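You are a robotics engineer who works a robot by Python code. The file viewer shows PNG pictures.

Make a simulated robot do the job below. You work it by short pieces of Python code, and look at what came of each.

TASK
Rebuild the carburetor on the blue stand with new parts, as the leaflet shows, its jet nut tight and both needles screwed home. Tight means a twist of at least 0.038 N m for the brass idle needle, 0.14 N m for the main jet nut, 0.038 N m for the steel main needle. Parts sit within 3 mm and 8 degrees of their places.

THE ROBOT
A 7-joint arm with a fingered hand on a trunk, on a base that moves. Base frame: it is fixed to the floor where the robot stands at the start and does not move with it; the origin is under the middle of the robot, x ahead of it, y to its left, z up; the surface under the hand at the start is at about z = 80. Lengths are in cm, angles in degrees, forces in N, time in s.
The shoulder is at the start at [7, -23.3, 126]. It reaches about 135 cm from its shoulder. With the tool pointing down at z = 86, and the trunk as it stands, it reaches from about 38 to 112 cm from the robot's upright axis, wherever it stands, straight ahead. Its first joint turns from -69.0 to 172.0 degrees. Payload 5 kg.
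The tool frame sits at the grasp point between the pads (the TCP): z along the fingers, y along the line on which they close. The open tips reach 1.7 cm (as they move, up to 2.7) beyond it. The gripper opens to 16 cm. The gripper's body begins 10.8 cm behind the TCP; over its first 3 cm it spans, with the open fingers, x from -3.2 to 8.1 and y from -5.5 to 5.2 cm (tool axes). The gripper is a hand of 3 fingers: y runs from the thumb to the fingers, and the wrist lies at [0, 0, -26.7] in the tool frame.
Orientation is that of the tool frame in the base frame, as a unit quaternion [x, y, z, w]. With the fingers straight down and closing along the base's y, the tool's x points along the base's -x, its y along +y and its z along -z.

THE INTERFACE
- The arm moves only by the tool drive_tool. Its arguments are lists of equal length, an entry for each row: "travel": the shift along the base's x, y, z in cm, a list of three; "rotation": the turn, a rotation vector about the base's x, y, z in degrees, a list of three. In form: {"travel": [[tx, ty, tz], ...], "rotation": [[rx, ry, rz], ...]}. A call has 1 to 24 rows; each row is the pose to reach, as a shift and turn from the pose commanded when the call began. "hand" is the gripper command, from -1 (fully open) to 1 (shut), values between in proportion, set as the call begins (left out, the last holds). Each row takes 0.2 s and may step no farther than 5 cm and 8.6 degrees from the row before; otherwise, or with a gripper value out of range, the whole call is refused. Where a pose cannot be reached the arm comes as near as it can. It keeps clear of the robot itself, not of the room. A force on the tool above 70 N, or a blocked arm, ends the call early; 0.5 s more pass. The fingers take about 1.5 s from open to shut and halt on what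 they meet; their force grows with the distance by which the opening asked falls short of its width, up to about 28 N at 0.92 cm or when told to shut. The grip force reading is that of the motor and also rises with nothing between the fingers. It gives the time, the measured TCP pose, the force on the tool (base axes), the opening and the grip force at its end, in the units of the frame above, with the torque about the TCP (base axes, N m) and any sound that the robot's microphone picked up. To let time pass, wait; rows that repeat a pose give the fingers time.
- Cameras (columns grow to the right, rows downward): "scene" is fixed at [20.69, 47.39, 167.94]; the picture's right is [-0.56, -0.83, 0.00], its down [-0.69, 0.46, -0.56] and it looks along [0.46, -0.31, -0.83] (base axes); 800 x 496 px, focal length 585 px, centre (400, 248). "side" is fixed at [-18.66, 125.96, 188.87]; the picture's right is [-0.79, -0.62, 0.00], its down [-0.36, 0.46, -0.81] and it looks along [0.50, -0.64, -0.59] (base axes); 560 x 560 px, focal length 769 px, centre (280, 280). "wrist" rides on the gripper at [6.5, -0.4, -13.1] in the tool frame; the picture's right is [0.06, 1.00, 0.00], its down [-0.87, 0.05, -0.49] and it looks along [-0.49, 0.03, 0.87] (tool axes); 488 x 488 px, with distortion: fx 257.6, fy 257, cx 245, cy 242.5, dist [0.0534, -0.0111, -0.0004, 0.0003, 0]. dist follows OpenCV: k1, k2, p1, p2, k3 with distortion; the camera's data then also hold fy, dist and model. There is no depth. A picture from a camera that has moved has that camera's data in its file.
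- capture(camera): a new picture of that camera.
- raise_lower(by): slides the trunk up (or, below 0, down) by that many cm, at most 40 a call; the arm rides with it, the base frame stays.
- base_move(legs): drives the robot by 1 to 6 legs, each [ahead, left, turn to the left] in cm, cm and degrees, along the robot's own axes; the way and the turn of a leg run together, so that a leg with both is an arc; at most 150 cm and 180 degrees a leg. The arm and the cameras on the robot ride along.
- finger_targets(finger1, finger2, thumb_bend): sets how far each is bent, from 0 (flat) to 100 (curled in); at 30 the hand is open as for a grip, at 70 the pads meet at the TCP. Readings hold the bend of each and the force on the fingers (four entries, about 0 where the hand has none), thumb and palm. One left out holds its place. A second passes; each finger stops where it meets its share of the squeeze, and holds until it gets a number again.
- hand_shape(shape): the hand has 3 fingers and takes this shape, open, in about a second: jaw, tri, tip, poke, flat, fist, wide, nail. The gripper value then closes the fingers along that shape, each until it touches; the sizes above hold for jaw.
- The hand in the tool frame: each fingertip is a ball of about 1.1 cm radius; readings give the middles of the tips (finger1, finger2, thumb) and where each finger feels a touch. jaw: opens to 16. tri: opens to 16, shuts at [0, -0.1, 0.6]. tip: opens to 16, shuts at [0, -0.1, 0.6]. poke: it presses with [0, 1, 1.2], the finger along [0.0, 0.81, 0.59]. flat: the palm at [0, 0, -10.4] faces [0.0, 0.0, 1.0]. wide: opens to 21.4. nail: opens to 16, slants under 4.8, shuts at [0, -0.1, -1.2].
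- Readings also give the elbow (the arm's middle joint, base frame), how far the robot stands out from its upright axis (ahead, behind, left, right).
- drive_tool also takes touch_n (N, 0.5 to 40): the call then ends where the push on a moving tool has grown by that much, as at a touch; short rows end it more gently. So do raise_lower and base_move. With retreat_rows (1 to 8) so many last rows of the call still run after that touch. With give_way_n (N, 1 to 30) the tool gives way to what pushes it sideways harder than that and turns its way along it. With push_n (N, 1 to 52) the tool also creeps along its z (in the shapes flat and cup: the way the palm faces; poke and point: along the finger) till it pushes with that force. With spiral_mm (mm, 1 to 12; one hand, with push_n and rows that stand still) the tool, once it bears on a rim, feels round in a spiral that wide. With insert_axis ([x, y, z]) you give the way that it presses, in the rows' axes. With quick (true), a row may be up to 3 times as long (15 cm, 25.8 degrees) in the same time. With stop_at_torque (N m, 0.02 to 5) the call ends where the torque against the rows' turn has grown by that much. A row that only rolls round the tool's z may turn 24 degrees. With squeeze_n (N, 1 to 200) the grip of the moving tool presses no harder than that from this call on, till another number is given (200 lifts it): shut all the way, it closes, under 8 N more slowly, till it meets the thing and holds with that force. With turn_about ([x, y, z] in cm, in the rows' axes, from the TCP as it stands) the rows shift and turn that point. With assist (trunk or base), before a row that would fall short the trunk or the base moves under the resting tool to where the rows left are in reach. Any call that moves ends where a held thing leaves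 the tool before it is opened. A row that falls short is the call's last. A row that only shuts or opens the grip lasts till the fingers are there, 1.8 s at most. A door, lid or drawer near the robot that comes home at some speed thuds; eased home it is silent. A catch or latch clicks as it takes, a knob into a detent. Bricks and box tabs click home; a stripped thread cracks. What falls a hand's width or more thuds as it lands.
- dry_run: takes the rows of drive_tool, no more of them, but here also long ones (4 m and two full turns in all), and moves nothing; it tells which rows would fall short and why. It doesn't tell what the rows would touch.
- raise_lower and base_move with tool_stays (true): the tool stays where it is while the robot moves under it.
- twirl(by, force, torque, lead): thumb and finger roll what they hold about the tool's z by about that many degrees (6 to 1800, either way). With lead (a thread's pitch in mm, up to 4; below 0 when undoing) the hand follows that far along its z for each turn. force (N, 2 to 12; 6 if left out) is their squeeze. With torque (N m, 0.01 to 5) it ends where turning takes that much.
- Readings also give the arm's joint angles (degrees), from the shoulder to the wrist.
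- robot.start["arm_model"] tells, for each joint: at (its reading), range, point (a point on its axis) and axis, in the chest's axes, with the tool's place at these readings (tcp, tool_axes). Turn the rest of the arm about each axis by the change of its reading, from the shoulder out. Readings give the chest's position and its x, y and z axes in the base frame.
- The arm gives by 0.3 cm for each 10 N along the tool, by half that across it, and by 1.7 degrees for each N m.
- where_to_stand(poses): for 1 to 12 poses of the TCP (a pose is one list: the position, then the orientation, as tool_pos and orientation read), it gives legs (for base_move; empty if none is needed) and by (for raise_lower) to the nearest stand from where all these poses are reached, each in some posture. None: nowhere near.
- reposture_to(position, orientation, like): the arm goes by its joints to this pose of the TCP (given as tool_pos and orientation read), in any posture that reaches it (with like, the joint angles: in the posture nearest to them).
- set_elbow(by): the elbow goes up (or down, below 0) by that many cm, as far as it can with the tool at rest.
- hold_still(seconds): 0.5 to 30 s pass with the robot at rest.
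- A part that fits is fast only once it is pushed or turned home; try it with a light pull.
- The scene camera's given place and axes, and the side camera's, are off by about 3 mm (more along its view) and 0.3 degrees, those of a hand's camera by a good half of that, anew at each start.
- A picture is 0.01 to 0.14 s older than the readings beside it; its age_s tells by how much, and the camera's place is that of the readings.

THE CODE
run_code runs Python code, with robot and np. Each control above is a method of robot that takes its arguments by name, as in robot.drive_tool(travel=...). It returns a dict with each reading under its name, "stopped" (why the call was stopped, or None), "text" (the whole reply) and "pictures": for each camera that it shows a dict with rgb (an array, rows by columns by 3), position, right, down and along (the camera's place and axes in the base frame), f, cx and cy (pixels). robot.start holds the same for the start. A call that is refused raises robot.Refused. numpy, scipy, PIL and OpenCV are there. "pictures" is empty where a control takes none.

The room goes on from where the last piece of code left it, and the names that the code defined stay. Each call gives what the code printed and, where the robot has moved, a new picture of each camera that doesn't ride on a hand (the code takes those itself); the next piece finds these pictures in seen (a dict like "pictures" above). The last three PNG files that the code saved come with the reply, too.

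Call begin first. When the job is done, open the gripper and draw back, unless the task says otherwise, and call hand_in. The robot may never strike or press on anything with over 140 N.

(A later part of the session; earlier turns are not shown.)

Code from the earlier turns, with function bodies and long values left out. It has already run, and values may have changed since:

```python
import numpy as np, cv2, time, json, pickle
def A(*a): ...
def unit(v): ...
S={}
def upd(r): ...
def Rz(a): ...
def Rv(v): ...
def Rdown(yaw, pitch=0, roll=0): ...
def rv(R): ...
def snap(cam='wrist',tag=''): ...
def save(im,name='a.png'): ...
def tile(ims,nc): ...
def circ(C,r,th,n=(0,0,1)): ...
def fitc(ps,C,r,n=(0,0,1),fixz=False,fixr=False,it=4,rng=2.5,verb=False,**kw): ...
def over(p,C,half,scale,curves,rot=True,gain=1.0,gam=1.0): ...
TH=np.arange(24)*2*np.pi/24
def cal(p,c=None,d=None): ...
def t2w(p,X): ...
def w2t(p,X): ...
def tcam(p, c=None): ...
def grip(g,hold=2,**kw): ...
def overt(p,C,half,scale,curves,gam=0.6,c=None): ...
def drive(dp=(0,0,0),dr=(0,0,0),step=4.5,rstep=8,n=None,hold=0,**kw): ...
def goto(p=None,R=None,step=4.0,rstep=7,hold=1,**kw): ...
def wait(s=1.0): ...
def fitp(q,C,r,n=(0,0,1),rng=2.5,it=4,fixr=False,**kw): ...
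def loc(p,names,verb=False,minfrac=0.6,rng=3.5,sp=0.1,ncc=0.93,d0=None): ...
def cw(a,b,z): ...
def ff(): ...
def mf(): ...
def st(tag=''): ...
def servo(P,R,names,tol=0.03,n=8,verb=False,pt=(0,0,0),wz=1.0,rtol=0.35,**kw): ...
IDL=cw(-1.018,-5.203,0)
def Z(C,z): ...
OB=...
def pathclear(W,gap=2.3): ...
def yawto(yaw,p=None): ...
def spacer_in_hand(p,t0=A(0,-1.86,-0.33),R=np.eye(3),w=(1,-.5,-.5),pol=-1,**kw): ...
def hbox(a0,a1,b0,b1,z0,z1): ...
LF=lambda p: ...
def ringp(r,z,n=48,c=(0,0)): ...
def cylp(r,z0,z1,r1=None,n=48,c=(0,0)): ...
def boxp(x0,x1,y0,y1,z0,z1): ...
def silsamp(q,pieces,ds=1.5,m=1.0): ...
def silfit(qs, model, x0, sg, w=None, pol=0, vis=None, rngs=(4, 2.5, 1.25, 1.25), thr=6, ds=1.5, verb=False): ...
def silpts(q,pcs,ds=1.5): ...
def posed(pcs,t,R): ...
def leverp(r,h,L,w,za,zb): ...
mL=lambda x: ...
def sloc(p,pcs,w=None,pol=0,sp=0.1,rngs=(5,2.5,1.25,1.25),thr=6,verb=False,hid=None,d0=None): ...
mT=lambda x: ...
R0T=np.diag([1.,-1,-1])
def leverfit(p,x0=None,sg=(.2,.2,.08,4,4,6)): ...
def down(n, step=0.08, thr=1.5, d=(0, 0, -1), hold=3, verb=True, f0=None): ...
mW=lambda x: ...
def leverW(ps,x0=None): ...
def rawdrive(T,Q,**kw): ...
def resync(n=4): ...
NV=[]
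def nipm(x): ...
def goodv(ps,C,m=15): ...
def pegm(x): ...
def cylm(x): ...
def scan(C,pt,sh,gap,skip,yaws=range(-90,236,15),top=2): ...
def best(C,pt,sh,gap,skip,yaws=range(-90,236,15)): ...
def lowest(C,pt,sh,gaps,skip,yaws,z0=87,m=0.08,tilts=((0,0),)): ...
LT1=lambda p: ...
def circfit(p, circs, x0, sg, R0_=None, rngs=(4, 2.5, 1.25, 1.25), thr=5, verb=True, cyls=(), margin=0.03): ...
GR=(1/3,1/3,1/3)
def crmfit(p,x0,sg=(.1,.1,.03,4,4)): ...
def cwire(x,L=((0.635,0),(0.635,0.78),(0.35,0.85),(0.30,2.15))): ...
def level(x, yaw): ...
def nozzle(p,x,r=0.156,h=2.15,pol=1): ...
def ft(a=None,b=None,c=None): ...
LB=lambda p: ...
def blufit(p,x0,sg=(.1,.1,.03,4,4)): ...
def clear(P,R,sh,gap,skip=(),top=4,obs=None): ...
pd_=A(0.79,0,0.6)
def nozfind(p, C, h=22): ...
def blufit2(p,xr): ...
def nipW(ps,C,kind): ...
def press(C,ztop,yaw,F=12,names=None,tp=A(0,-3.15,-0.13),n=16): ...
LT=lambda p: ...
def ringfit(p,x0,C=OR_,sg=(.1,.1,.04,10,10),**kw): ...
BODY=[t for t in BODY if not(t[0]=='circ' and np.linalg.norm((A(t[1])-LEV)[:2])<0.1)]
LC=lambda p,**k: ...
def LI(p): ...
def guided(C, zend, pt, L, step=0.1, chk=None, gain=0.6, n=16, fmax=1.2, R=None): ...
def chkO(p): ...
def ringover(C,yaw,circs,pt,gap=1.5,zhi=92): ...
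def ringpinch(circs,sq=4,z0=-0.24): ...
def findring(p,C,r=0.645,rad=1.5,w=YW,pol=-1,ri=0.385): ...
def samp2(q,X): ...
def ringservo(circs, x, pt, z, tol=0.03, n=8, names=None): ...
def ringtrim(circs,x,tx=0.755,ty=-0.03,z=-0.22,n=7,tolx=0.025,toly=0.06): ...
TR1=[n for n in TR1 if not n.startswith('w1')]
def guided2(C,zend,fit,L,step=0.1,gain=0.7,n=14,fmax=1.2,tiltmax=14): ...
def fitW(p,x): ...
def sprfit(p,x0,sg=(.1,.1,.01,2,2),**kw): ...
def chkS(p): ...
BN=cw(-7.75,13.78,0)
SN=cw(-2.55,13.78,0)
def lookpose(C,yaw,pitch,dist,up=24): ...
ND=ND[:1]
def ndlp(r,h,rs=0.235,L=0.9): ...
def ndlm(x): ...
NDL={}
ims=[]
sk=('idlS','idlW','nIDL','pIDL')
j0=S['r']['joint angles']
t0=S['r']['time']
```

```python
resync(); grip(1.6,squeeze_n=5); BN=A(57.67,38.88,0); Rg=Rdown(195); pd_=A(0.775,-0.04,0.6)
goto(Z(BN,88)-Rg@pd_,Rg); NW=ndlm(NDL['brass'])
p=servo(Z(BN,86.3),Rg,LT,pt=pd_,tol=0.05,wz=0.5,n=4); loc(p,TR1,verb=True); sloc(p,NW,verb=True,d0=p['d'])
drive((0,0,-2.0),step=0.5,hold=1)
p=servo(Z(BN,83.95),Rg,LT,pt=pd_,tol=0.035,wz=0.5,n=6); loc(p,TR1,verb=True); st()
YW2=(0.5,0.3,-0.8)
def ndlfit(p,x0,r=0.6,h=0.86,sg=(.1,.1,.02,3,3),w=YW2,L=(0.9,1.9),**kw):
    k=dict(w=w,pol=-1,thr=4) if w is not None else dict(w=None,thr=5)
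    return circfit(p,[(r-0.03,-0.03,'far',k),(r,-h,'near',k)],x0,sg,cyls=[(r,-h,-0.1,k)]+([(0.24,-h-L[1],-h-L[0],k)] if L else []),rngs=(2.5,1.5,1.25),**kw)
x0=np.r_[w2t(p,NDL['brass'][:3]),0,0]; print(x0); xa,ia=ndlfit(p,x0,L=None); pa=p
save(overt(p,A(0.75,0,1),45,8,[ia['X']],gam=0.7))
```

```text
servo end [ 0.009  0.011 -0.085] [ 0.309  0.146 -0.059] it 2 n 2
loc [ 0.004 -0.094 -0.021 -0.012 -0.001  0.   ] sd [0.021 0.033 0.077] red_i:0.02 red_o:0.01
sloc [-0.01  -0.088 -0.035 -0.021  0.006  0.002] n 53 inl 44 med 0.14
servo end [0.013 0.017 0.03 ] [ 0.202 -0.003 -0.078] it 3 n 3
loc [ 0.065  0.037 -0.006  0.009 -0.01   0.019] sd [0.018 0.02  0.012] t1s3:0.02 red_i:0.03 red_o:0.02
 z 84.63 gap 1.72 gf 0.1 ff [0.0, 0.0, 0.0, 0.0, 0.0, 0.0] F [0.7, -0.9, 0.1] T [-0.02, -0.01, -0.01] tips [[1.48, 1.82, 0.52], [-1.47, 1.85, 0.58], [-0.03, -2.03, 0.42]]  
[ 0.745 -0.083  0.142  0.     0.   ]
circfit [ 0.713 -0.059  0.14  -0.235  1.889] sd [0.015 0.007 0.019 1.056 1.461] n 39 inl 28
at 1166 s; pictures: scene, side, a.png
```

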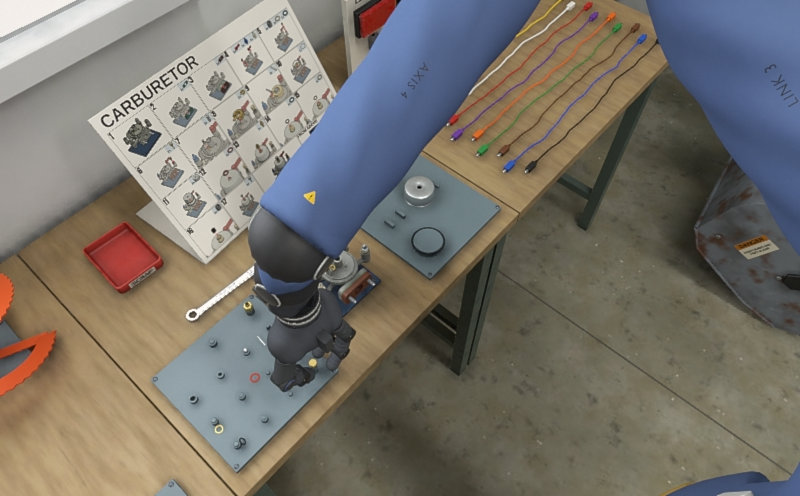

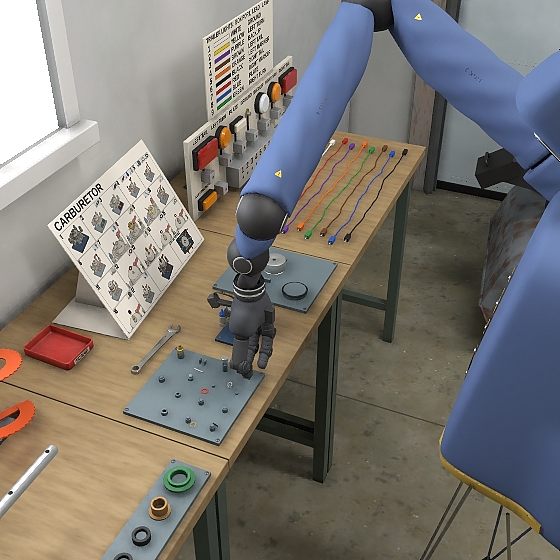

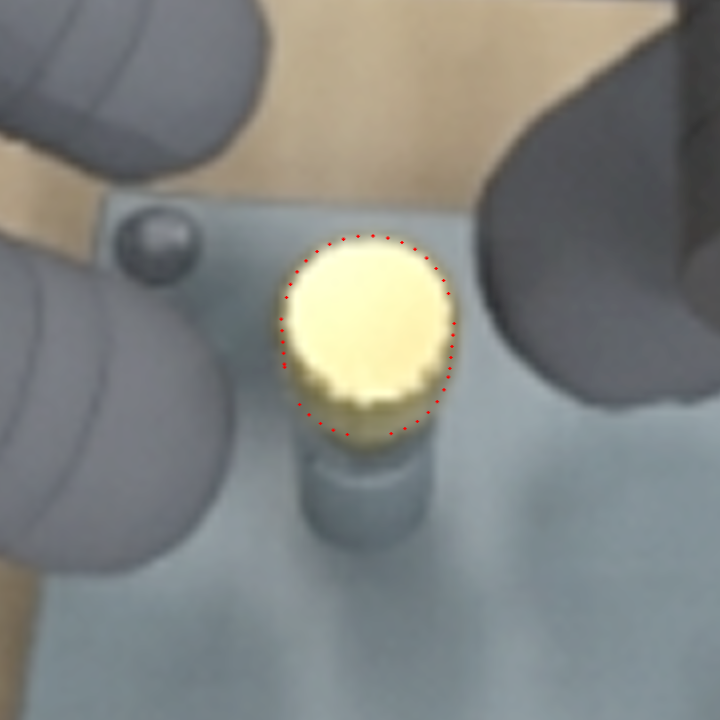

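```python
for t in[(68.3,66,67.5),(69.5,None,68.3),(70.3,None,69.0)]:
    ft(*t); st(str(t))
p1=snap(); x1,i1=ndlfit(p1,xa,L=None)
if min(ff()[0],ff()[4])>1.0:
    drive((0,0,1.0),step=0.25,hold=1); st(); drive((0,0,1.3),step=0.3,hold=1); st(); drive((0,0,3),step=1,hold=1); st()
p2=snap(); x2,i2=ndlfit(p2,x1)
save(tile([overt(p,A(0.75,0,1.4),40,7.5,[i['X']],gam=0.7) for p,i in((p1,i1),(p2,i2))],2))
```

```text
(68.3, 66, 67.5) z 84.63 gap 2.08 gf 0.2 ff [0.0, 0.0, 0.0, 0.1, 0.0, 0.0] F [0.16, -0.12, 0.05] T [0.03, 0.02, 0.03] tips [[1.52, 1.54, 0.66], [-1.47, 1.85, 0.58], [-0.02, -1.8, 0.4]]  
(69.5, None, 68.3) z 84.65 gap 1.79 gf 0.7 ff [1.4, 0.0, 0.0, 0.0, 0.8, 0.1] F [0.19, -0.15, 0.21] T [-0.03, -0.03, 0.05] tips [[1.42, 1.28, 0.68], [-1.47, 1.85, 0.58], [0.02, -1.59, 0.48]]  {'touch': [[1.13, 0.44, 0.59], None, [0.34, -0.63, 0.5]]}
(70.3, None, 69.0) z 84.66 gap 1.65 gf 2.8 ff [2.9, 0.0, 0.0, 0.0, 2.8, 0.0] F [0.48, -0.11, 0.76] T [0.0, -0.01, -0.01] tips [[1.5, 1.18, 0.69], [-1.47, 1.85, 0.58], [0.01, -1.62, 0.57]]  {'touch': [[1.08, 0.47, 0.72], None, [0.42, -0.63, 0.54]]}
circfit [ 0.701 -0.048  0.135 -2.169  4.758] sd [0.017 0.008 0.02  1.134 2.293] n 29 inl 23
 z 85.56 gap 1.64 gf 2.7 ff [2.6, 0.0, 0.1, 0.0, 2.7, 0.0] F [-0.5, 0.6, 0.2] T [-0.02, -0.04, 0.03] tips [[1.5, 1.18, 0.69], [-1.47, 1.85, 0.58], [0.01, -1.62, 0.57]]  {'touch': [[1.06, 0.39, 0.69], None, [0.39, -0.61, 0.57]]}
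 z 86.86 gap 1.64 gf 2.4 ff [2.7, 0.0, 0.0, 0.0, 2.7, 0.1] F [0.8, -0.7, -0.1] T [0.02, -0.01, 0.02] tips [[1.5, 1.18, 0.69], [-1.47, 1.85, 0.58], [0.01, -1.62, 0.57]]  {'touch': [[1.1, 0.45, 0.71], None, [0.45, -0.57, 0.61]]}
 z 89.77 gap 1.64 gf 2.4 ff [2.8, 0.0, 0.1, 0.1, 2.7, 0.1] F [0.8, -0.2, 0.2] T [0.04, 0.01, 0.01] tips [[1.5, 1.18, 0.69], [-1.47, 1.85, 0.58], [0.01, -1.62, 0.57]]  {'touch': [[1.08, 0.39, 0.7], None, [0.35, -0.55, 0.64]]}
circfit [ 0.709 -0.054  0.134 -0.951  5.656] sd [0.021 0.009 0.02  0.319 2.267] n 20 inl 14
at 1172 s; pictures: scene, side, a.png
```

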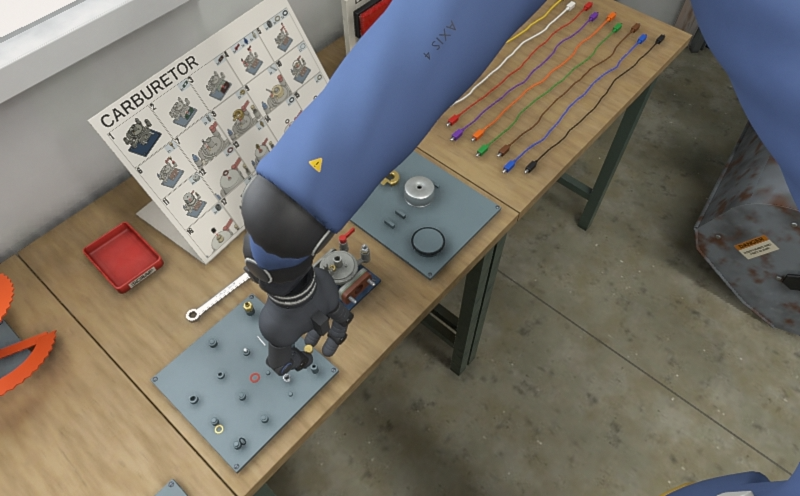

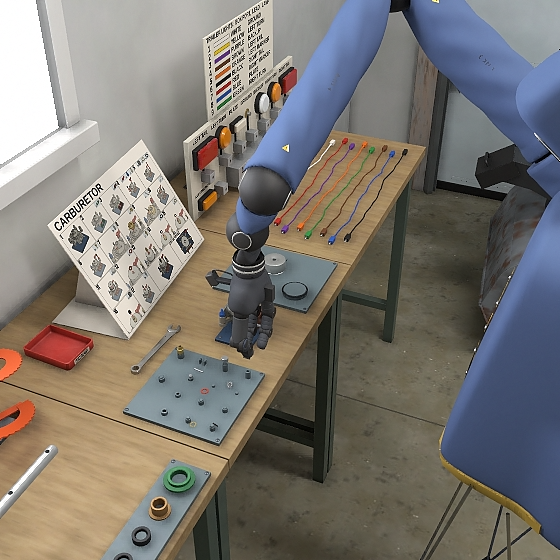

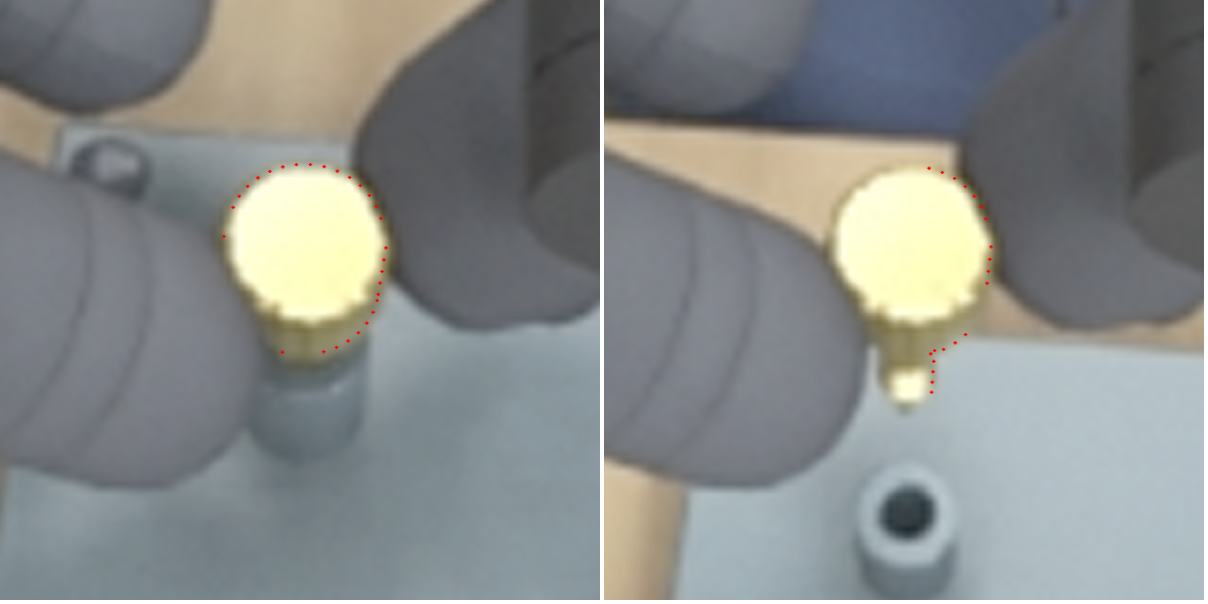

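```python
OB.pop('brassN'); OB['brH']=('cyl',cw(-7.75,13.78,0),0.56,82.65)
goto(Z(S['cp'],91)); goto(cw(1.5,22,91),Rdown(235)); st(); p3=snap(); x3,i3=ndlfit(p3,A(0.73,-0.06,0.14,0,0),L=None)
def axisw(x,prof): return [ringp(r,z,16)@(Rv([x[3],x[4],0])@R0T).T+x[:3] for r,z in prof]
Ct=A(0.75,0,1.6)
save(tile([overt(p3,Ct,26,14,c,gam=0.8) for c in([i3['X']],axisw(A(0.73,-0.06,0.14,0,0),[(0.57,0),(0.6,-0.86),(0.24,-2.4),(0.01,-3.48)]))],2))
```

```text
z 90.96 gap 1.64 gf 2.5 ff [2.8, 0.1, 0.0, 0.0, 2.7, 0.0] F [1.1, 0.3, 0.6] T [-0.01, -0.01, 0.0] tips [[1.5, 1.18, 0.69], [-1.47, 1.85, 0.58], [0.01, -1.62, 0.57]]  {'touch': [[1.18, 0.43, 0.75], None, [0.45, -0.65, 0.62]]}
circfit [ 0.774 -0.059  0.143 -2.52   0.227] sd [0.015 0.009 0.02  1.759 1.787] n 24 inl 23
at 1175 s; pictures: scene, side, a.png
```

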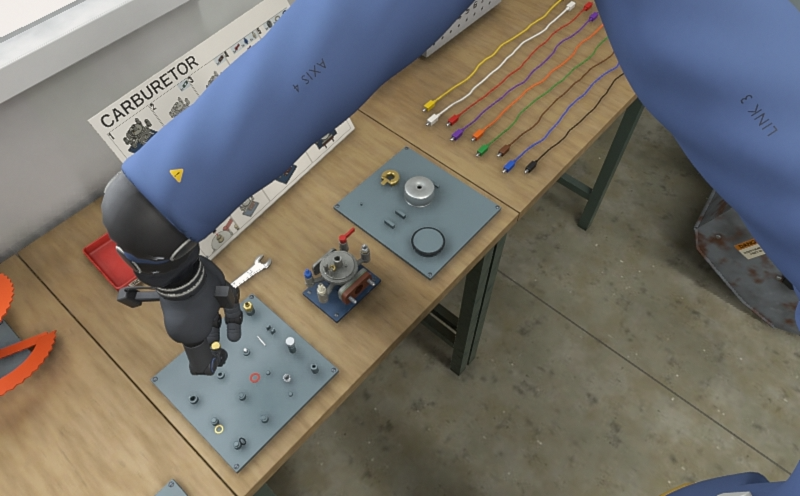

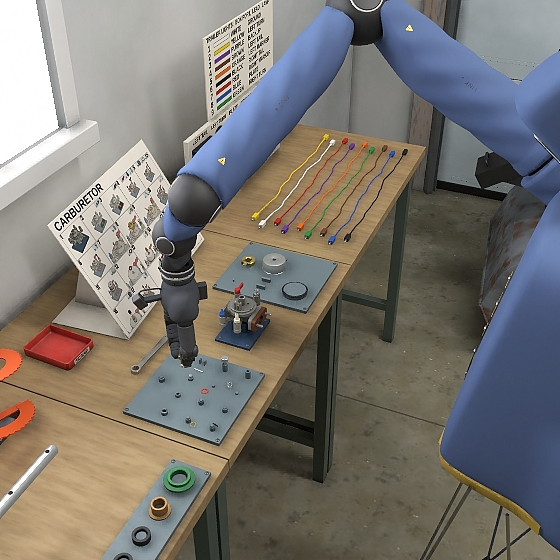

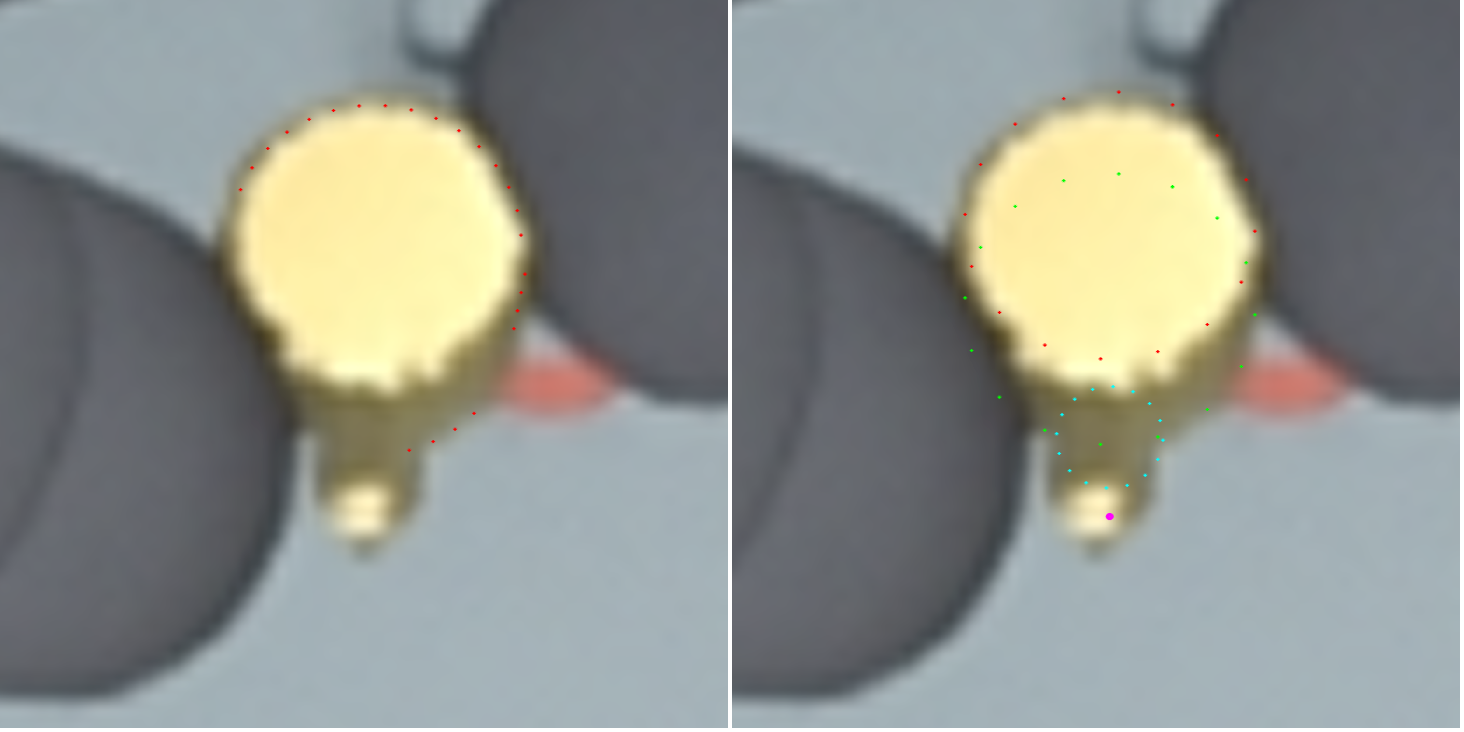

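```python
xn=A(0.775,-0.06,0.14,-1.0,1.1); Rl=level(xn,240); tipt=xn[:3]+Rv([xn[3],xn[4],0])@A(0,0,3.48); print(tipt)
goto(Z(S['cp'],96)); goto(Z(IDL,92.5)-Rl@tipt,Rl); goto(Z(IDL,89.5)-Rl@tipt,Rl,step=1)
NECK=[]; BODY=[('near',)+tuple(t[1:]) if t[0]=='circ' else t for t in BODY]
p=servo(Z(IDL,88.6),Rl,LC,pt=tipt,tol=0.035,wz=0.4,n=6,verb=True); st(); print(p['sd'])
save(over(p,Z(IDL,88.5),100,4.5,[p['eX'],circ(Z(IDL,88.03),0.52,TH),t2w(p,tipt)],gam=0.8))
```

```text
[0.842 0.001 3.619]
 servo [ 0.071  0.009 -0.794] [-0.304 -0.103  0.067] 13
 servo [-0.016 -0.047 -0.062] [-0.039  0.207  0.156] 15
 servo [-0.009 -0.031  0.018] [0.045 0.254 0.117] 14
servo end [-0.009 -0.031  0.018] [0.045 0.254 0.117] it 2 n 14
 z 92.16 gap 1.62 gf 2.4 ff [2.7, 0.1, 0.0, 0.1, 2.7, 0.0] F [0.0, 0.2, -0.3] T [-0.05, 0.01, 0.01] tips [[1.5, 1.18, 0.69], [-1.47, 1.85, 0.58], [-0.04, -1.49, 0.51]]  {'touch': [[1.14, 0.41, 0.66], None, [0.37, -0.68, 0.55]]}
[0.015 0.014 0.01 ]
at 1180 s; pictures: scene, side, a.png
```

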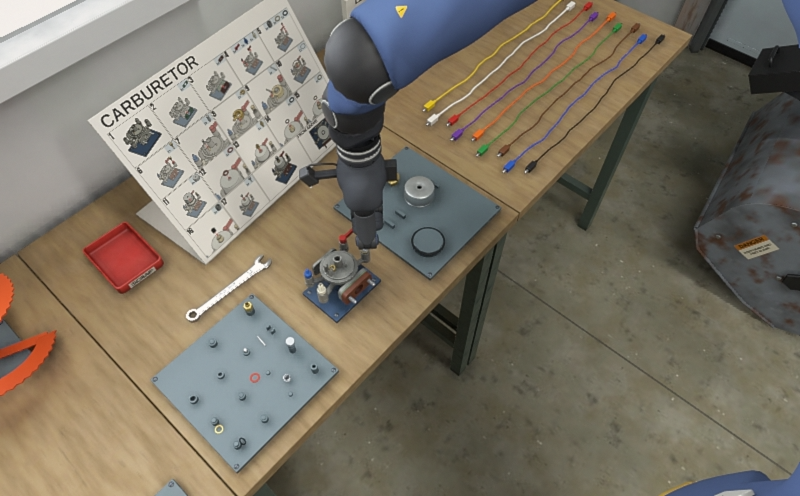

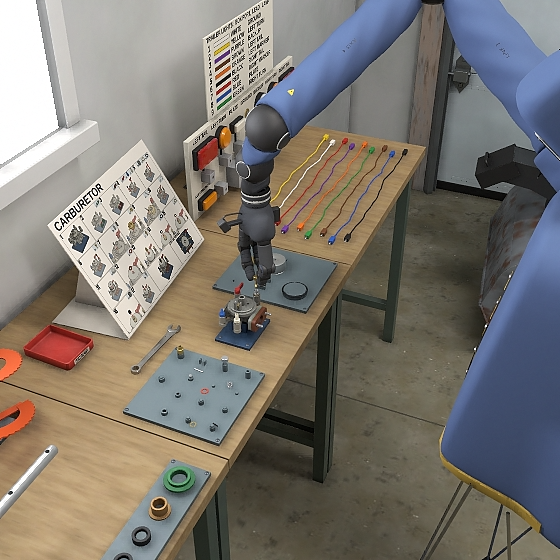

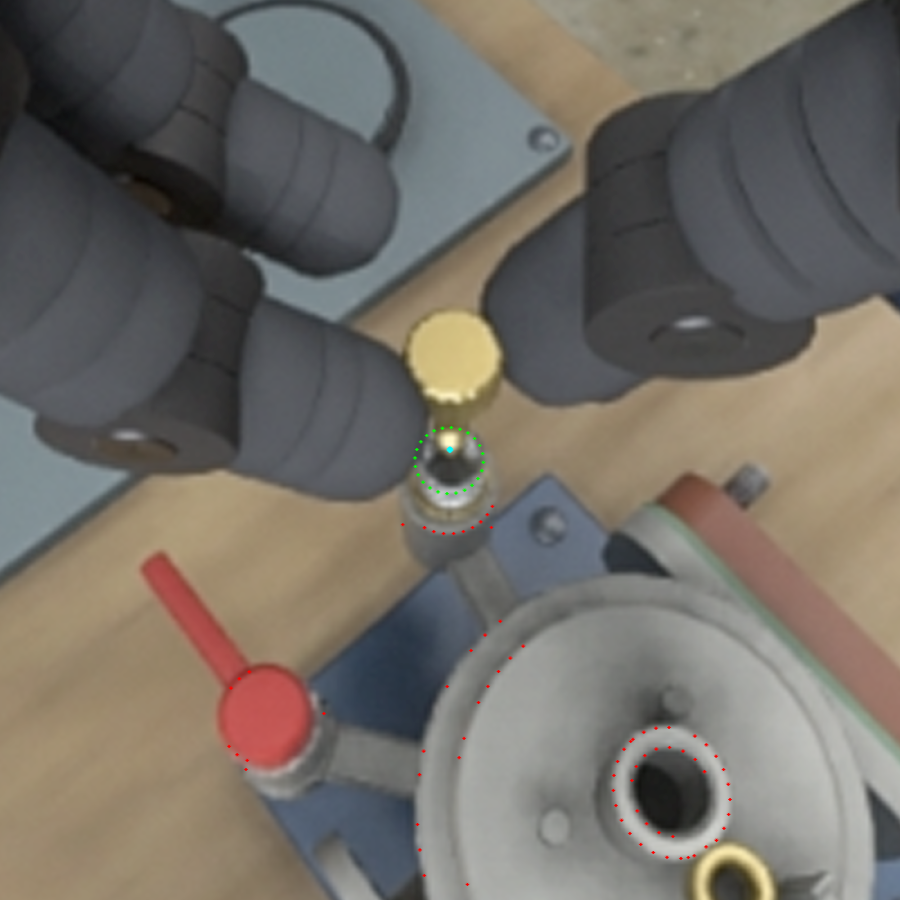

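```python
def headfit(p,x0,r=0.56,w=GR,pol=-1):
    # the bright top face of the head
    y,g=fitp(tcam(p),x0[:3],r,w=w,pol=pol,rng=2.5); return y,g
def hstep(dz,C,pt,gain=0.5):
    p=snap(); LC(p); X=t2w(p,pt); e=(C-X)*A(1,1,0)
    r=drive(e*gain+A(0,0,-dz),hold=3); p=snap(); LC(p); y,g=headfit(p,xn); X=t2w(p,pt)
    print('tip z %.2f top z %.2f'%(X[2],t2w(p,xn[:3])[2]),'e',((C-X)[:2]).round(2),'head',y.round(3),'ff',[ff()[k] for k in(0,4)],'F',mf(),'touch z',[t[2] for t in r.get('touch',[]) if t],r.get('sound') or ''); return p
lg=[]
for i in range(14):
    lg.append(hstep(0.25 if i<3 else 0.17,IDL,tipt))
    if mf()[2]>1.0: break
save(tile([overt(p,A(0.77,0,1.4),30,5,[],gam=0.8) for p in lg[-12:]],4))
```

```text
tip z 88.45 top z 91.93 e [-0.01  0.  ] head [ 0.797 -0.058  0.14   0.551] ff [2.6, 2.6] F [0.06, 0.22, -0.01] touch z [0.75, 0.66] 
tip z 88.17 top z 91.65 e [0.04 0.03] head [ 0.797 -0.057  0.14   0.551] ff [2.6, 2.7] F [0.02, 0.24, -0.41] touch z [0.72, 0.58] 
tip z 87.90 top z 91.38 e [-0.01 -0.03] head [ 0.797 -0.058  0.14   0.551] ff [2.6, 2.6] F [0.15, 0.2, 0.01] touch z [0.66, 0.69] 
tip z 87.75 top z 91.23 e [-0.03  0.01] head [ 0.797 -0.057  0.14   0.551] ff [2.5, 2.6] F [0.07, -0.04, -0.32] touch z [0.69, 0.59] 
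tip z 87.57 top z 91.05 e [-0.05  0.07] head [ 0.797 -0.058  0.14   0.551] ff [2.6, 2.6] F [0.06, 0.2, 0.2] touch z [0.73, 0.6] 
tip z 87.36 top z 90.84 e [-0.05  0.01] head [ 0.797 -0.057  0.14   0.551] ff [2.6, 2.6] F [-0.22, 0.13, 0.15] touch z [0.7, 0.57] 
tip z 87.21 top z 90.69 e [ 0.02 -0.01] head [ 0.797 -0.057  0.14   0.551] ff [2.6, 2.6] F [0.08, 0.28, -0.43] touch z [0.64, 0.61] 
tip z 87.04 top z 90.52 e [-0.02  0.05] head [ 0.797 -0.057  0.14   0.55 ] ff [2.6, 2.5] F [0.29, -0.17, -0.07] touch z [0.79, 0.54] 
tip z 86.87 top z 90.35 e [ 0.   -0.04] head [ 0.797 -0.058  0.14   0.551] ff [2.6, 2.6] F [0.11, 0.36, -0.39] touch z [0.66, 0.59] 
tip z 86.70 top z 90.18 e [ 0.05 -0.02] head [ 0.797 -0.058  0.14   0.551] ff [2.6, 2.6] F [0.42, -0.08, -0.27] touch z [0.73, 0.59] 
tip z 86.58 top z 90.06 e [0.03 0.03] head [ 0.796 -0.058  0.14   0.551] ff [2.6, 2.6] F [0.14, -0.21, 0.34] touch z [0.79, 0.61] 
tip z 86.37 top z 89.84 e [-0.03  0.04] head [ 0.797 -0.058  0.14   0.551] ff [2.6, 2.7] F [0.2, 0.07, -0.14] touch z [0.72, 0.45] 
tip z 86.17 top z 89.65 e [-0.   -0.01] head [ 0.796 -0.057  0.14   0.551] ff [2.5, 2.6] F [-0.24, 0.01, -0.17] touch z [0.67, 0.61] 
tip z 86.06 top z 89.54 e [-0.02  0.01] head [ 0.806 -0.062  0.14   0.554] ff [2.7, 2.6] F [-0.11, 0.09, 0.04] touch z [0.72, 0.56]
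at 1193 s; pictures: scene, side, a.png
```

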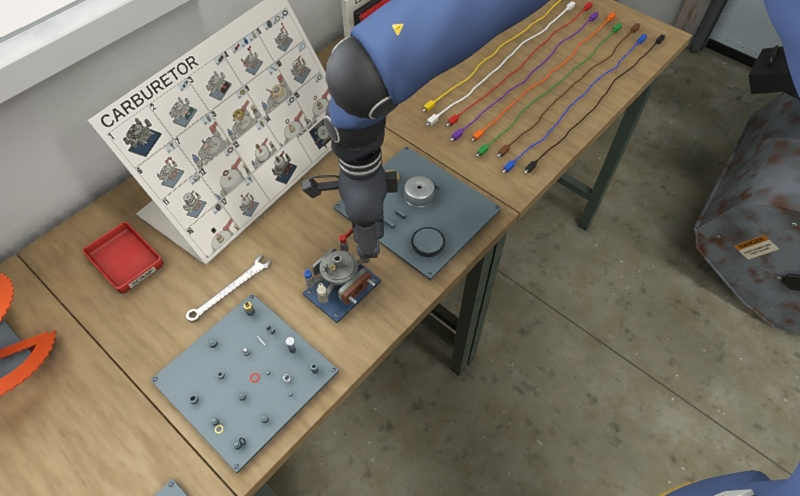

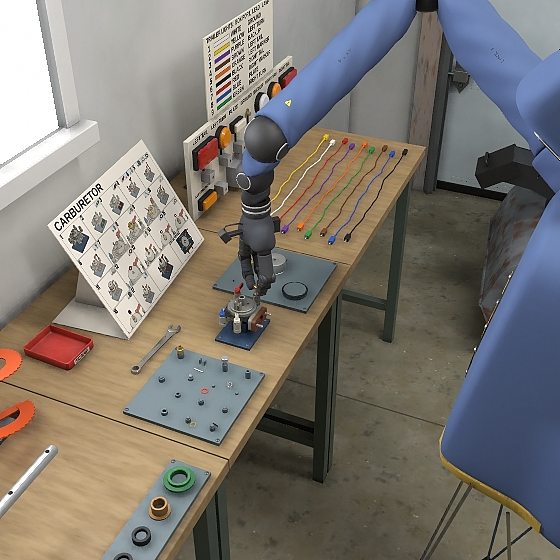

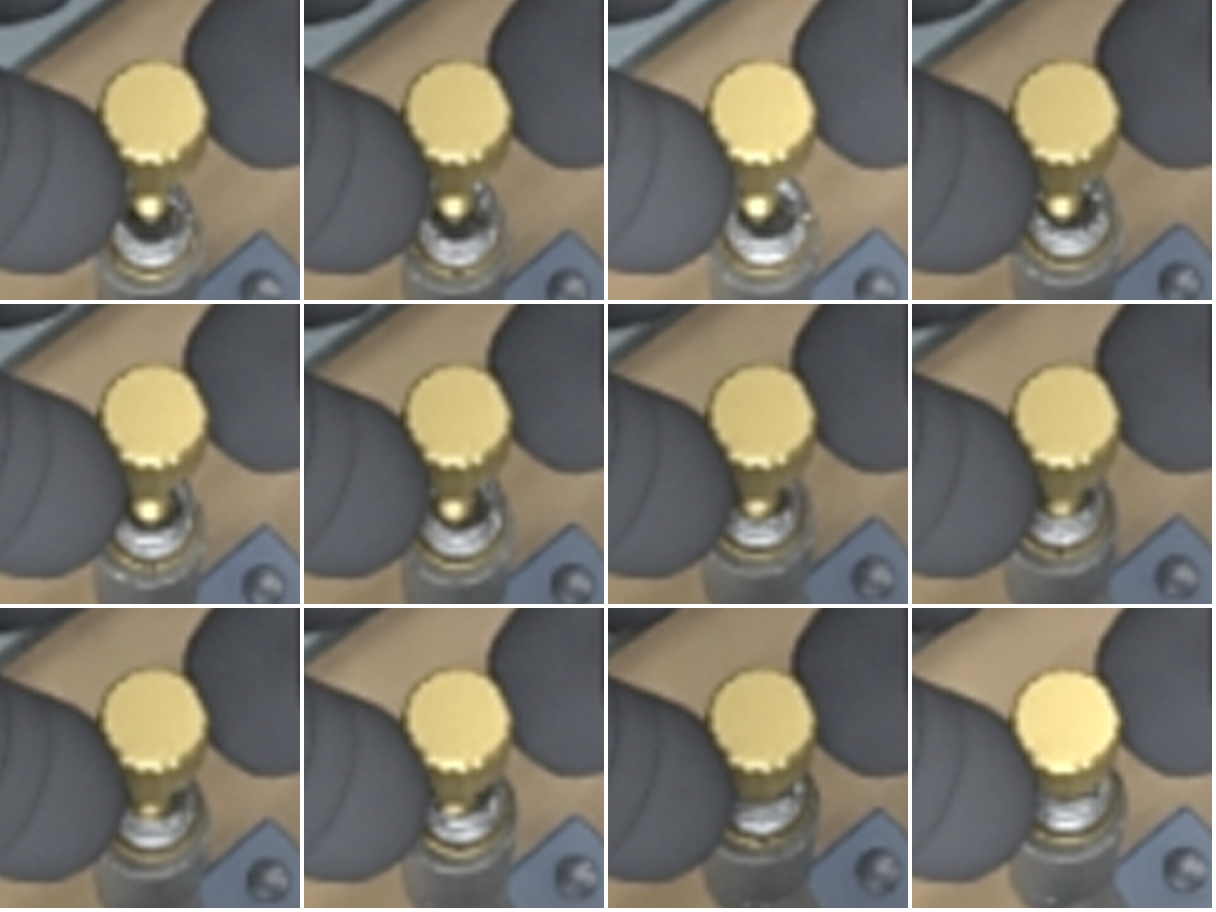

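```python
mid=xn[:3]+Rv([xn[3],xn[4],0])@A(0,0,2.0)
for i in range(9):
    lg.append(hstep(0.09,IDL,mid))
    if mf()[2]>1.2: break
st()
save(tile([overt(p,A(0.77,0,1.4),30,5,[],gam=0.8) for p in lg[-4:]],4))
```

```text
tip z 87.38 top z 89.38 e [-0.02 -0.05] head [ 0.793 -0.05   0.14   0.554] ff [2.7, 2.7] F [-0.12, -0.03, 0.53] touch z [0.82, 0.65] 
tip z 87.36 top z 89.36 e [-0.01 -0.04] head [ 0.784 -0.047  0.14   0.558] ff [3.1, 2.7] F [1.07, 0.5, 1.91] touch z [0.73, 0.61] 
 z 89.36 gap 1.64 gf 3.2 ff [3.1, 0.1, 0.0, 0.0, 2.7, 0.1] F [1.07, 0.5, 1.91] T [0.01, 0.0, -0.02] tips [[1.5, 1.18, 0.69], [-1.47, 1.85, 0.58], [-0.04, -1.49, 0.51]]  {'touch': [[1.07, 0.45, 0.73], None, [0.37, -0.63, 0.61]]}
at 1194 s; pictures: scene, side, a.png
```

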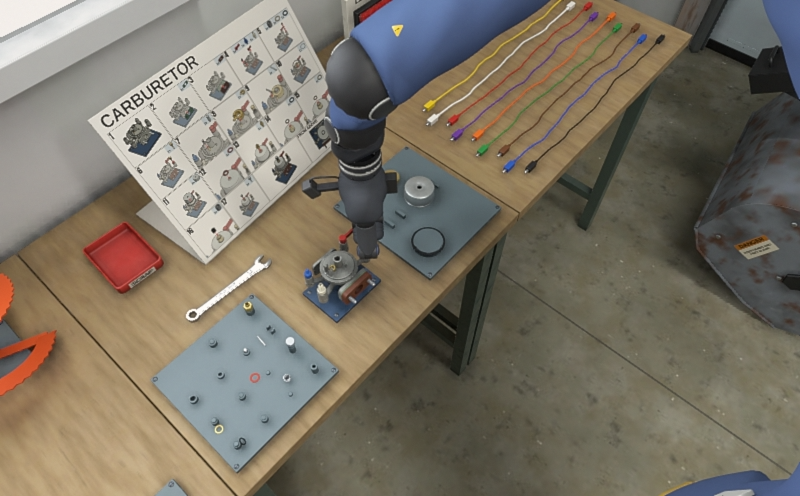

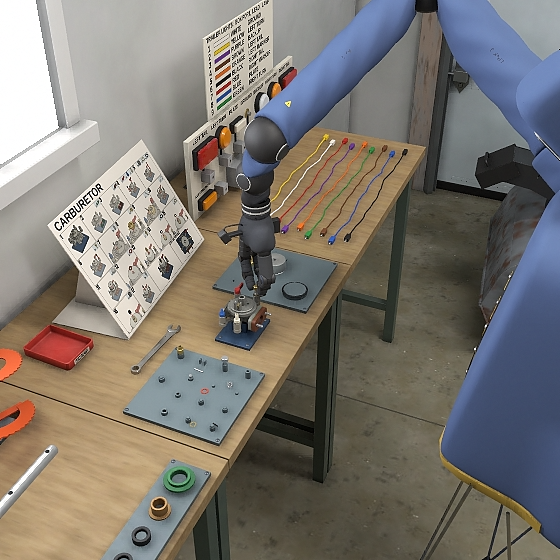

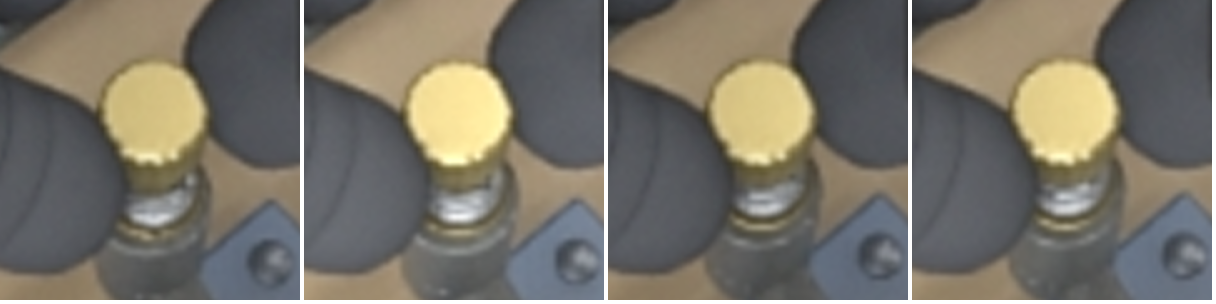

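```python
src='''
def turn(C,deg,dz=0,rstep=7,hold=2,dxy=(0,0),**kw):
    # turn the hand about the upright line through C; rows are exact arcs
    n=int(np.ceil(abs(deg)/rstep)); a=Z(C,0)-Z(S['cp'],0); T=[];Q=[]
    for i in range(1,n+1):
        u=i/n; T.append(a-Rz(deg*u)@a+A(dxy[0],dxy[1],dz)*u); Q.append(A(0,0,deg*u))
    return rawdrive(T+[T[-1]]*hold,Q+[Q[-1]]*hold,**kw)
def yawnow():
    x=-S['cR'][:,0]; return (np.degrees(np.arctan2(x[1],x[0]))+90)%360-90
def axtq(C,n=8):
    # mean torque about the upright line through C and mean force, from n rests
    o=[];F=[]
    for i in range(n):
        r=wait(0.5); f=A(r['mean force']); o.append(r['torque'][2]+np.cross((S['p']-A(C))/100,f)[2]); F.append(f)
    return round(float(np.mean(o)),3),np.mean(F,0).round(2)
'''
open('lib21.py','w').write(src); exec(src)
def look(C,hp,r=0.56):
    p=snap(); LC(p); y,g=headfit(p,hp,r); X=t2w(p,hp[:3]); p['e']=(C-X)*A(1,1,0); p['Ccmd']=S['cp']+S['cR']@hp[:3]
    print('yaw %.0f top z %.2f'%(yawnow(),X[2]),'e',p['e'][:2].round(2),'head',y.round(3),'ff',[ff()[k] for k in(0,4)],'F',mf(),'T',S['r']['torque'],'tz',[t[2] for t in S['r'].get('touch',[]) if t],S['r'].get('sound') or '',S['r']['stopped'] or ''); return p
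hp=A(0.79,-0.055,0.14); lg=[look(IDL,hp)]
for i in range(4):
    p=lg[-1]; turn(p['Ccmd'],-35,dz=-0.005,dxy=p['e'][:2]*0.5); lg.append(look(IDL,hp))
    if np.linalg.norm(mf()[:2])>3: break
save(tile([overt(p,A(0.77,0,1.4),30,5,[],gam=0.8) for p in lg],5))
```

```text
yaw 240 top z 89.36 e [-0.02 -0.04] head [ 0.786 -0.047  0.14   0.559] ff [3.1, 2.7] F [1.07, 0.5, 1.91] T [0.01, 0.0, -0.02] tz [0.73, 0.61]  
yaw 205 top z 89.25 e [ 0.03 -0.  ] head [ 0.795 -0.033  0.14   0.564] ff [3.7, 2.2] F [1.66, 0.39, 0.37] T [0.01, -0.03, 0.03] tz [0.73, 0.41]  
yaw 170 top z 89.34 e [-0.01  0.03] head [ 0.798 -0.04   0.14   0.56 ] ff [2.4, 3.6] F [0.41, 0.54, 1.26] T [0.03, 0.0, 0.04] tz [0.66, 0.71]  
yaw 135 top z 89.24 e [ 0.03 -0.  ] head [ 0.834 -0.104  0.14   0.601] ff [2.6, 3.2] F [0.22, 0.53, 1.01] T [0.02, 0.02, 0.0] tz [0.69, 0.64]  
yaw 100 top z 89.27 e [-0.02  0.03] head [ 0.784 -0.022  0.14   0.561] ff [2.8, 3.1] F [0.74, 0.7, 0.7] T [-0.02, -0.01, -0.03] tz [0.71, 0.54]
at 1200 s; pictures: scene, side, a.png
```

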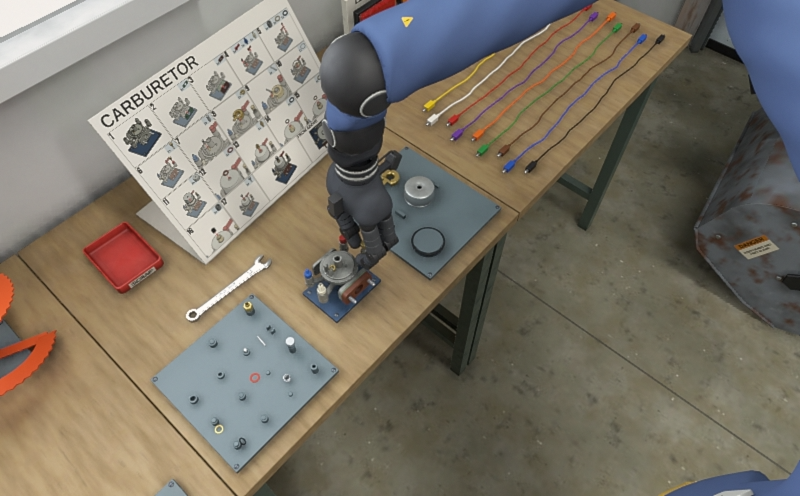

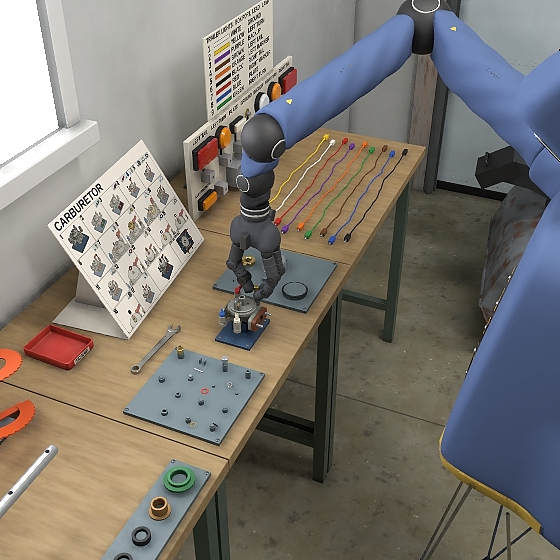

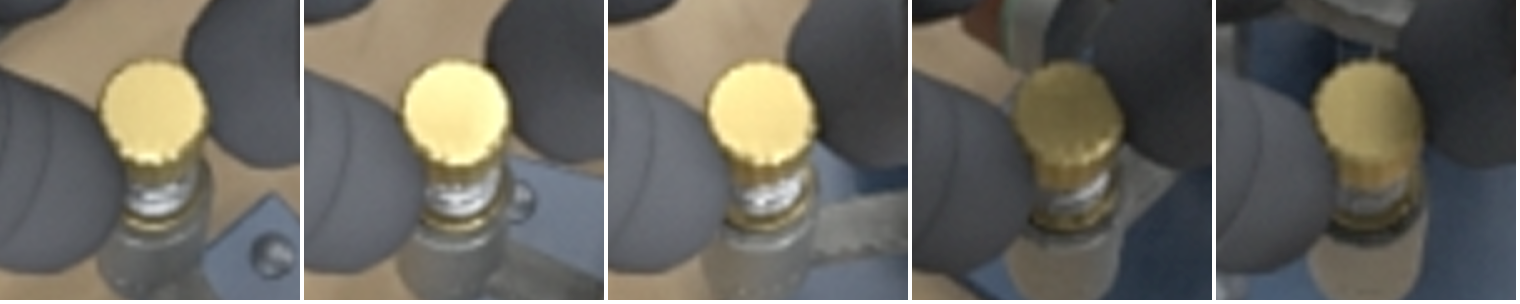

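```python
for i in range(2):
    drive((0,0,0.07),hold=4); look(IDL,hp)
    if mf()[2]<-1.2: break
drive((0,0,-0.07*(i+1)),hold=2)
grip(1.35,hold=3); st('open')
def headz(C,z0,r=0.56,ps=None,verb=True):
    # height of the head's top face, taking it to stand over C
    o=[]
    for p in ps:
        q=cal(p); y,g=fitp(q,Z(C,z0),r,w=GR,pol=-1,rng=3); d=y[:3]-q['position']; h=unit(Z(C-q['position'],0)); t=((C-q['position'])@h)/(d@h); X=q['position']+d*t; o.append(X[2])
        if verb: print('  head z %.3f'%X[2],'side %.3f'%np.cross(h,X-Z(C,X[2]))[2],'r %.3f'%(y[3]*t),g)
    return np.mean(o)
p1=snap(); LC(p1); C0=S['cp']+S['cR']@w2t(p1,Z(IDL,89.3))
turn(C0,70); p2=snap(); LC(p2); turn(C0,70); p3=snap(); LC(p3); st()
headz(IDL,89.3,ps=[p1,p2,p3]); print(fitc([p1,p2,p3],Z(IDL,89.3),0.56,pol=-1)-np.r_[IDL,0])
save(tile([over(p,Z(IDL,88.7),30,6,[circ(Z(IDL,89.3),0.56,TH)],gam=0.8) for p in(p1,p2,p3)],3))
```

```text
yaw 100 top z 89.29 e [-0.03  0.02] head [ 0.787 -0.013  0.14   0.559] ff [2.4, 3.1] F [0.02, 0.77, -0.64] T [0.02, -0.02, -0.01] tz [0.72, 0.47]  
yaw 100 top z 89.29 e [-0.03  0.04] head [ 0.785 -0.012  0.14   0.559] ff [2.6, 3.1] F [0.01, 1.08, -0.86] T [0.0, 0.03, -0.02] tz [0.71, 0.6]  
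open z 89.34 gap 1.48 gf 0.1 ff [0.0, 0.1, 0.0, 0.1, 0.1, 0.1] F [-0.08, 0.49, 0.22] T [0.0, -0.02, -0.01] tips [[1.44, 1.72, 0.64], [-1.54, 1.71, 0.63], [-0.03, -1.92, 0.51]]  
 z 89.2 gap 1.48 gf 0.0 ff [0.0, 0.0, 0.0, 0.1, 0.0, 0.0] F [-0.52, -0.03, -0.43] T [0.0, 0.01, 0.0] tips [[1.44, 1.72, 0.64], [-1.54, 1.71, 0.63], [-0.03, -1.92, 0.51]]  
  head z 89.188 side 0.006 r 0.577 0.84375
  head z 89.268 side 0.021 r 0.560 0.8125
  head z 89.252 side -0.012 r 0.560 0.78125
[-0.014 -0.011 89.218  0.567]
at 1210 s; pictures: scene, side, a.png
```

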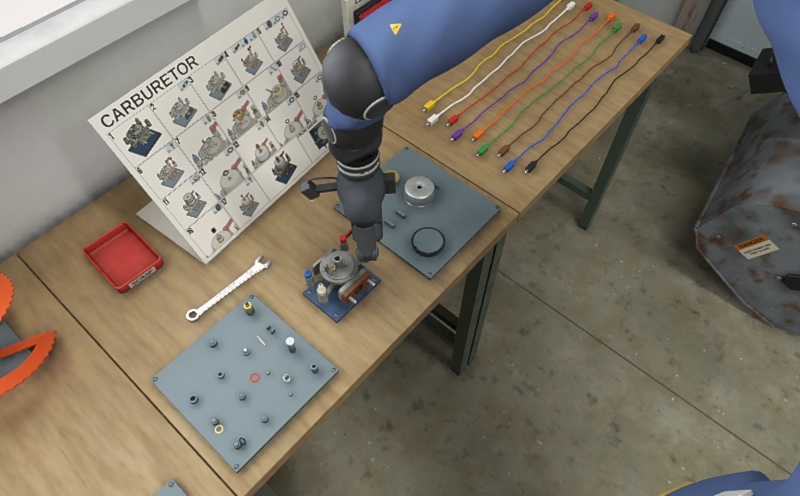

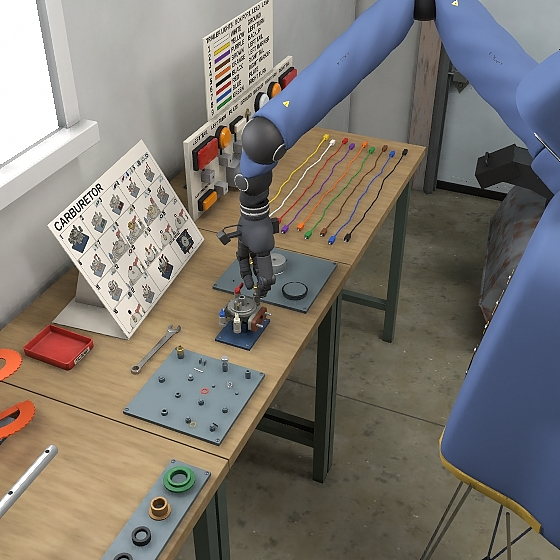

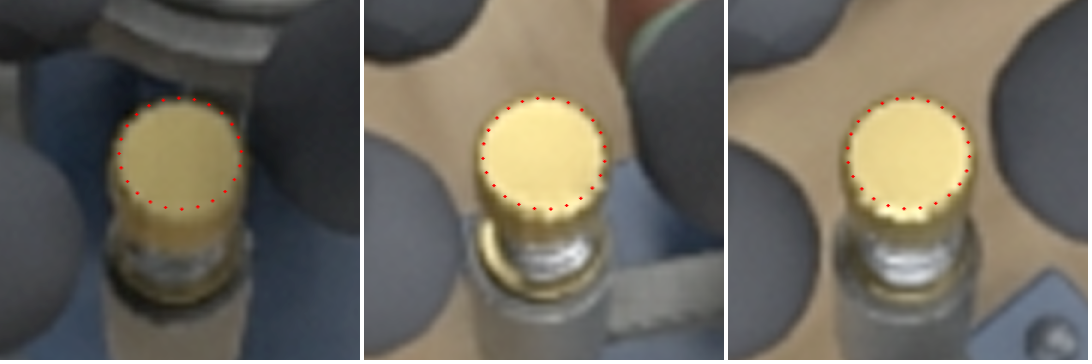

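```python
def recentre(C,ztop,hp,yaw):
    return servo(Z(C,ztop),Rdown(yaw),LC,pt=hp[:3],tol=0.04,wz=0.4,n=4)
def stroke(C,ztop,hp,y0=245,y1=105,dz=-0.03,closing=((68.3,None,67.5),(69.5,None,68.3),(70.5,None,69.4)),r=0.56,opening=1.4):
    p=recentre(C,ztop,hp,y0); Cc_=S['cp']+S['cR']@w2t(p,Z(C,ztop))
    for t in closing: ft(*t)
    p=look(C,hp,r); n=2
    for i in range(n):
        turn(p['Ccmd'],(y1-y0)/n,dz=dz/n,dxy=p['e'][:2]*0.5,rstep=8); p=look(C,hp,r)
    grip(opening,hold=2); p1=snap(); LC(p1); C0=S['cp']+S['cR']@w2t(p1,Z(C,ztop))
    turn(C0,(y0-y1)/2,rstep=8.4,hold=1); p2=snap(); LC(p2); turn(C0,(y0-y1)/2,rstep=8.4,hold=1); p3=snap(); LC(p3)
    x=fitc([p1,p2,p3],Z(C,ztop),r,pol=-1); print('=> head top',x-np.r_[C[:2],0,0],'%.3f'%headz(C,ztop,r,ps=[p1,p2,p3],verb=False)); return x[2],(p1,p2,p3)
hp=A(0.775,-0.05,0.15); zt=89.23
zt,ps=stroke(IDL,zt,hp)
zt,ps=stroke(IDL,zt,hp)
save(tile([over(p,Z(IDL,88.7),30,6,[circ(Z(IDL,zt),0.56,TH)],gam=0.8) for p in ps],3))
```

```text
servo end [-0.023  0.044 -0.063] [ 0.174 -0.154  0.349] it 4 n 14
yaw 245 top z 89.32 e [0.01 0.05] head [ 0.842 -0.072  0.15   0.554] ff [3.2, 4.5] F [-1.04, 0.18, 0.85] T [0.0, 0.01, 0.02] tz [0.74, 0.43]  
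yaw 175 top z 89.31 e [ 0. -0.] head [ 0.801 -0.024  0.15   0.558] ff [3.3, 5.1] F [-1.96, 1.04, 1.16] T [0.01, -0.01, 0.03] tz [0.68, 0.58]  
yaw 105 top z 89.24 e [-0.09  0.07] head [0.71  0.025 0.15  0.571] ff [3.8, 4.0] F [0.11, 0.22, 0.47] T [-0.01, 0.01, 0.06] tz [0.71, 0.57]  
=> head top [ 0.    -0.    89.187  0.572] 89.215
servo end [-0.042  0.104 -0.079] [-0.23  -0.152  0.38 ] it 4 n 13
yaw 245 top z 89.25 e [ 0.05 -0.  ] head [ 0.796 -0.012  0.15   0.557] ff [1.9, 4.6] F [-1.52, 0.23, 0.94] T [0.0, 0.02, -0.02] tz [0.68, 0.5]  
yaw 175 top z 89.13 e [-0.02 -0.01] head [ 0.748 -0.051  0.15   0.591] ff [2.9, 4.8] F [-2.11, 0.65, 0.69] T [0.0, -0.02, 0.02] tz [0.8, 0.52]  
yaw 105 top z 89.16 e [-0.09  0.07] head [0.676 0.037 0.15  0.568] ff [3.4, 4.1] F [-0.74, 1.57, 0.6] T [0.03, -0.01, 0.0] tz [0.63, 0.5]  
=> head top [-0.013 -0.009 89.192  0.566] 89.215
at 1241 s; pictures: scene, side, a.png
```

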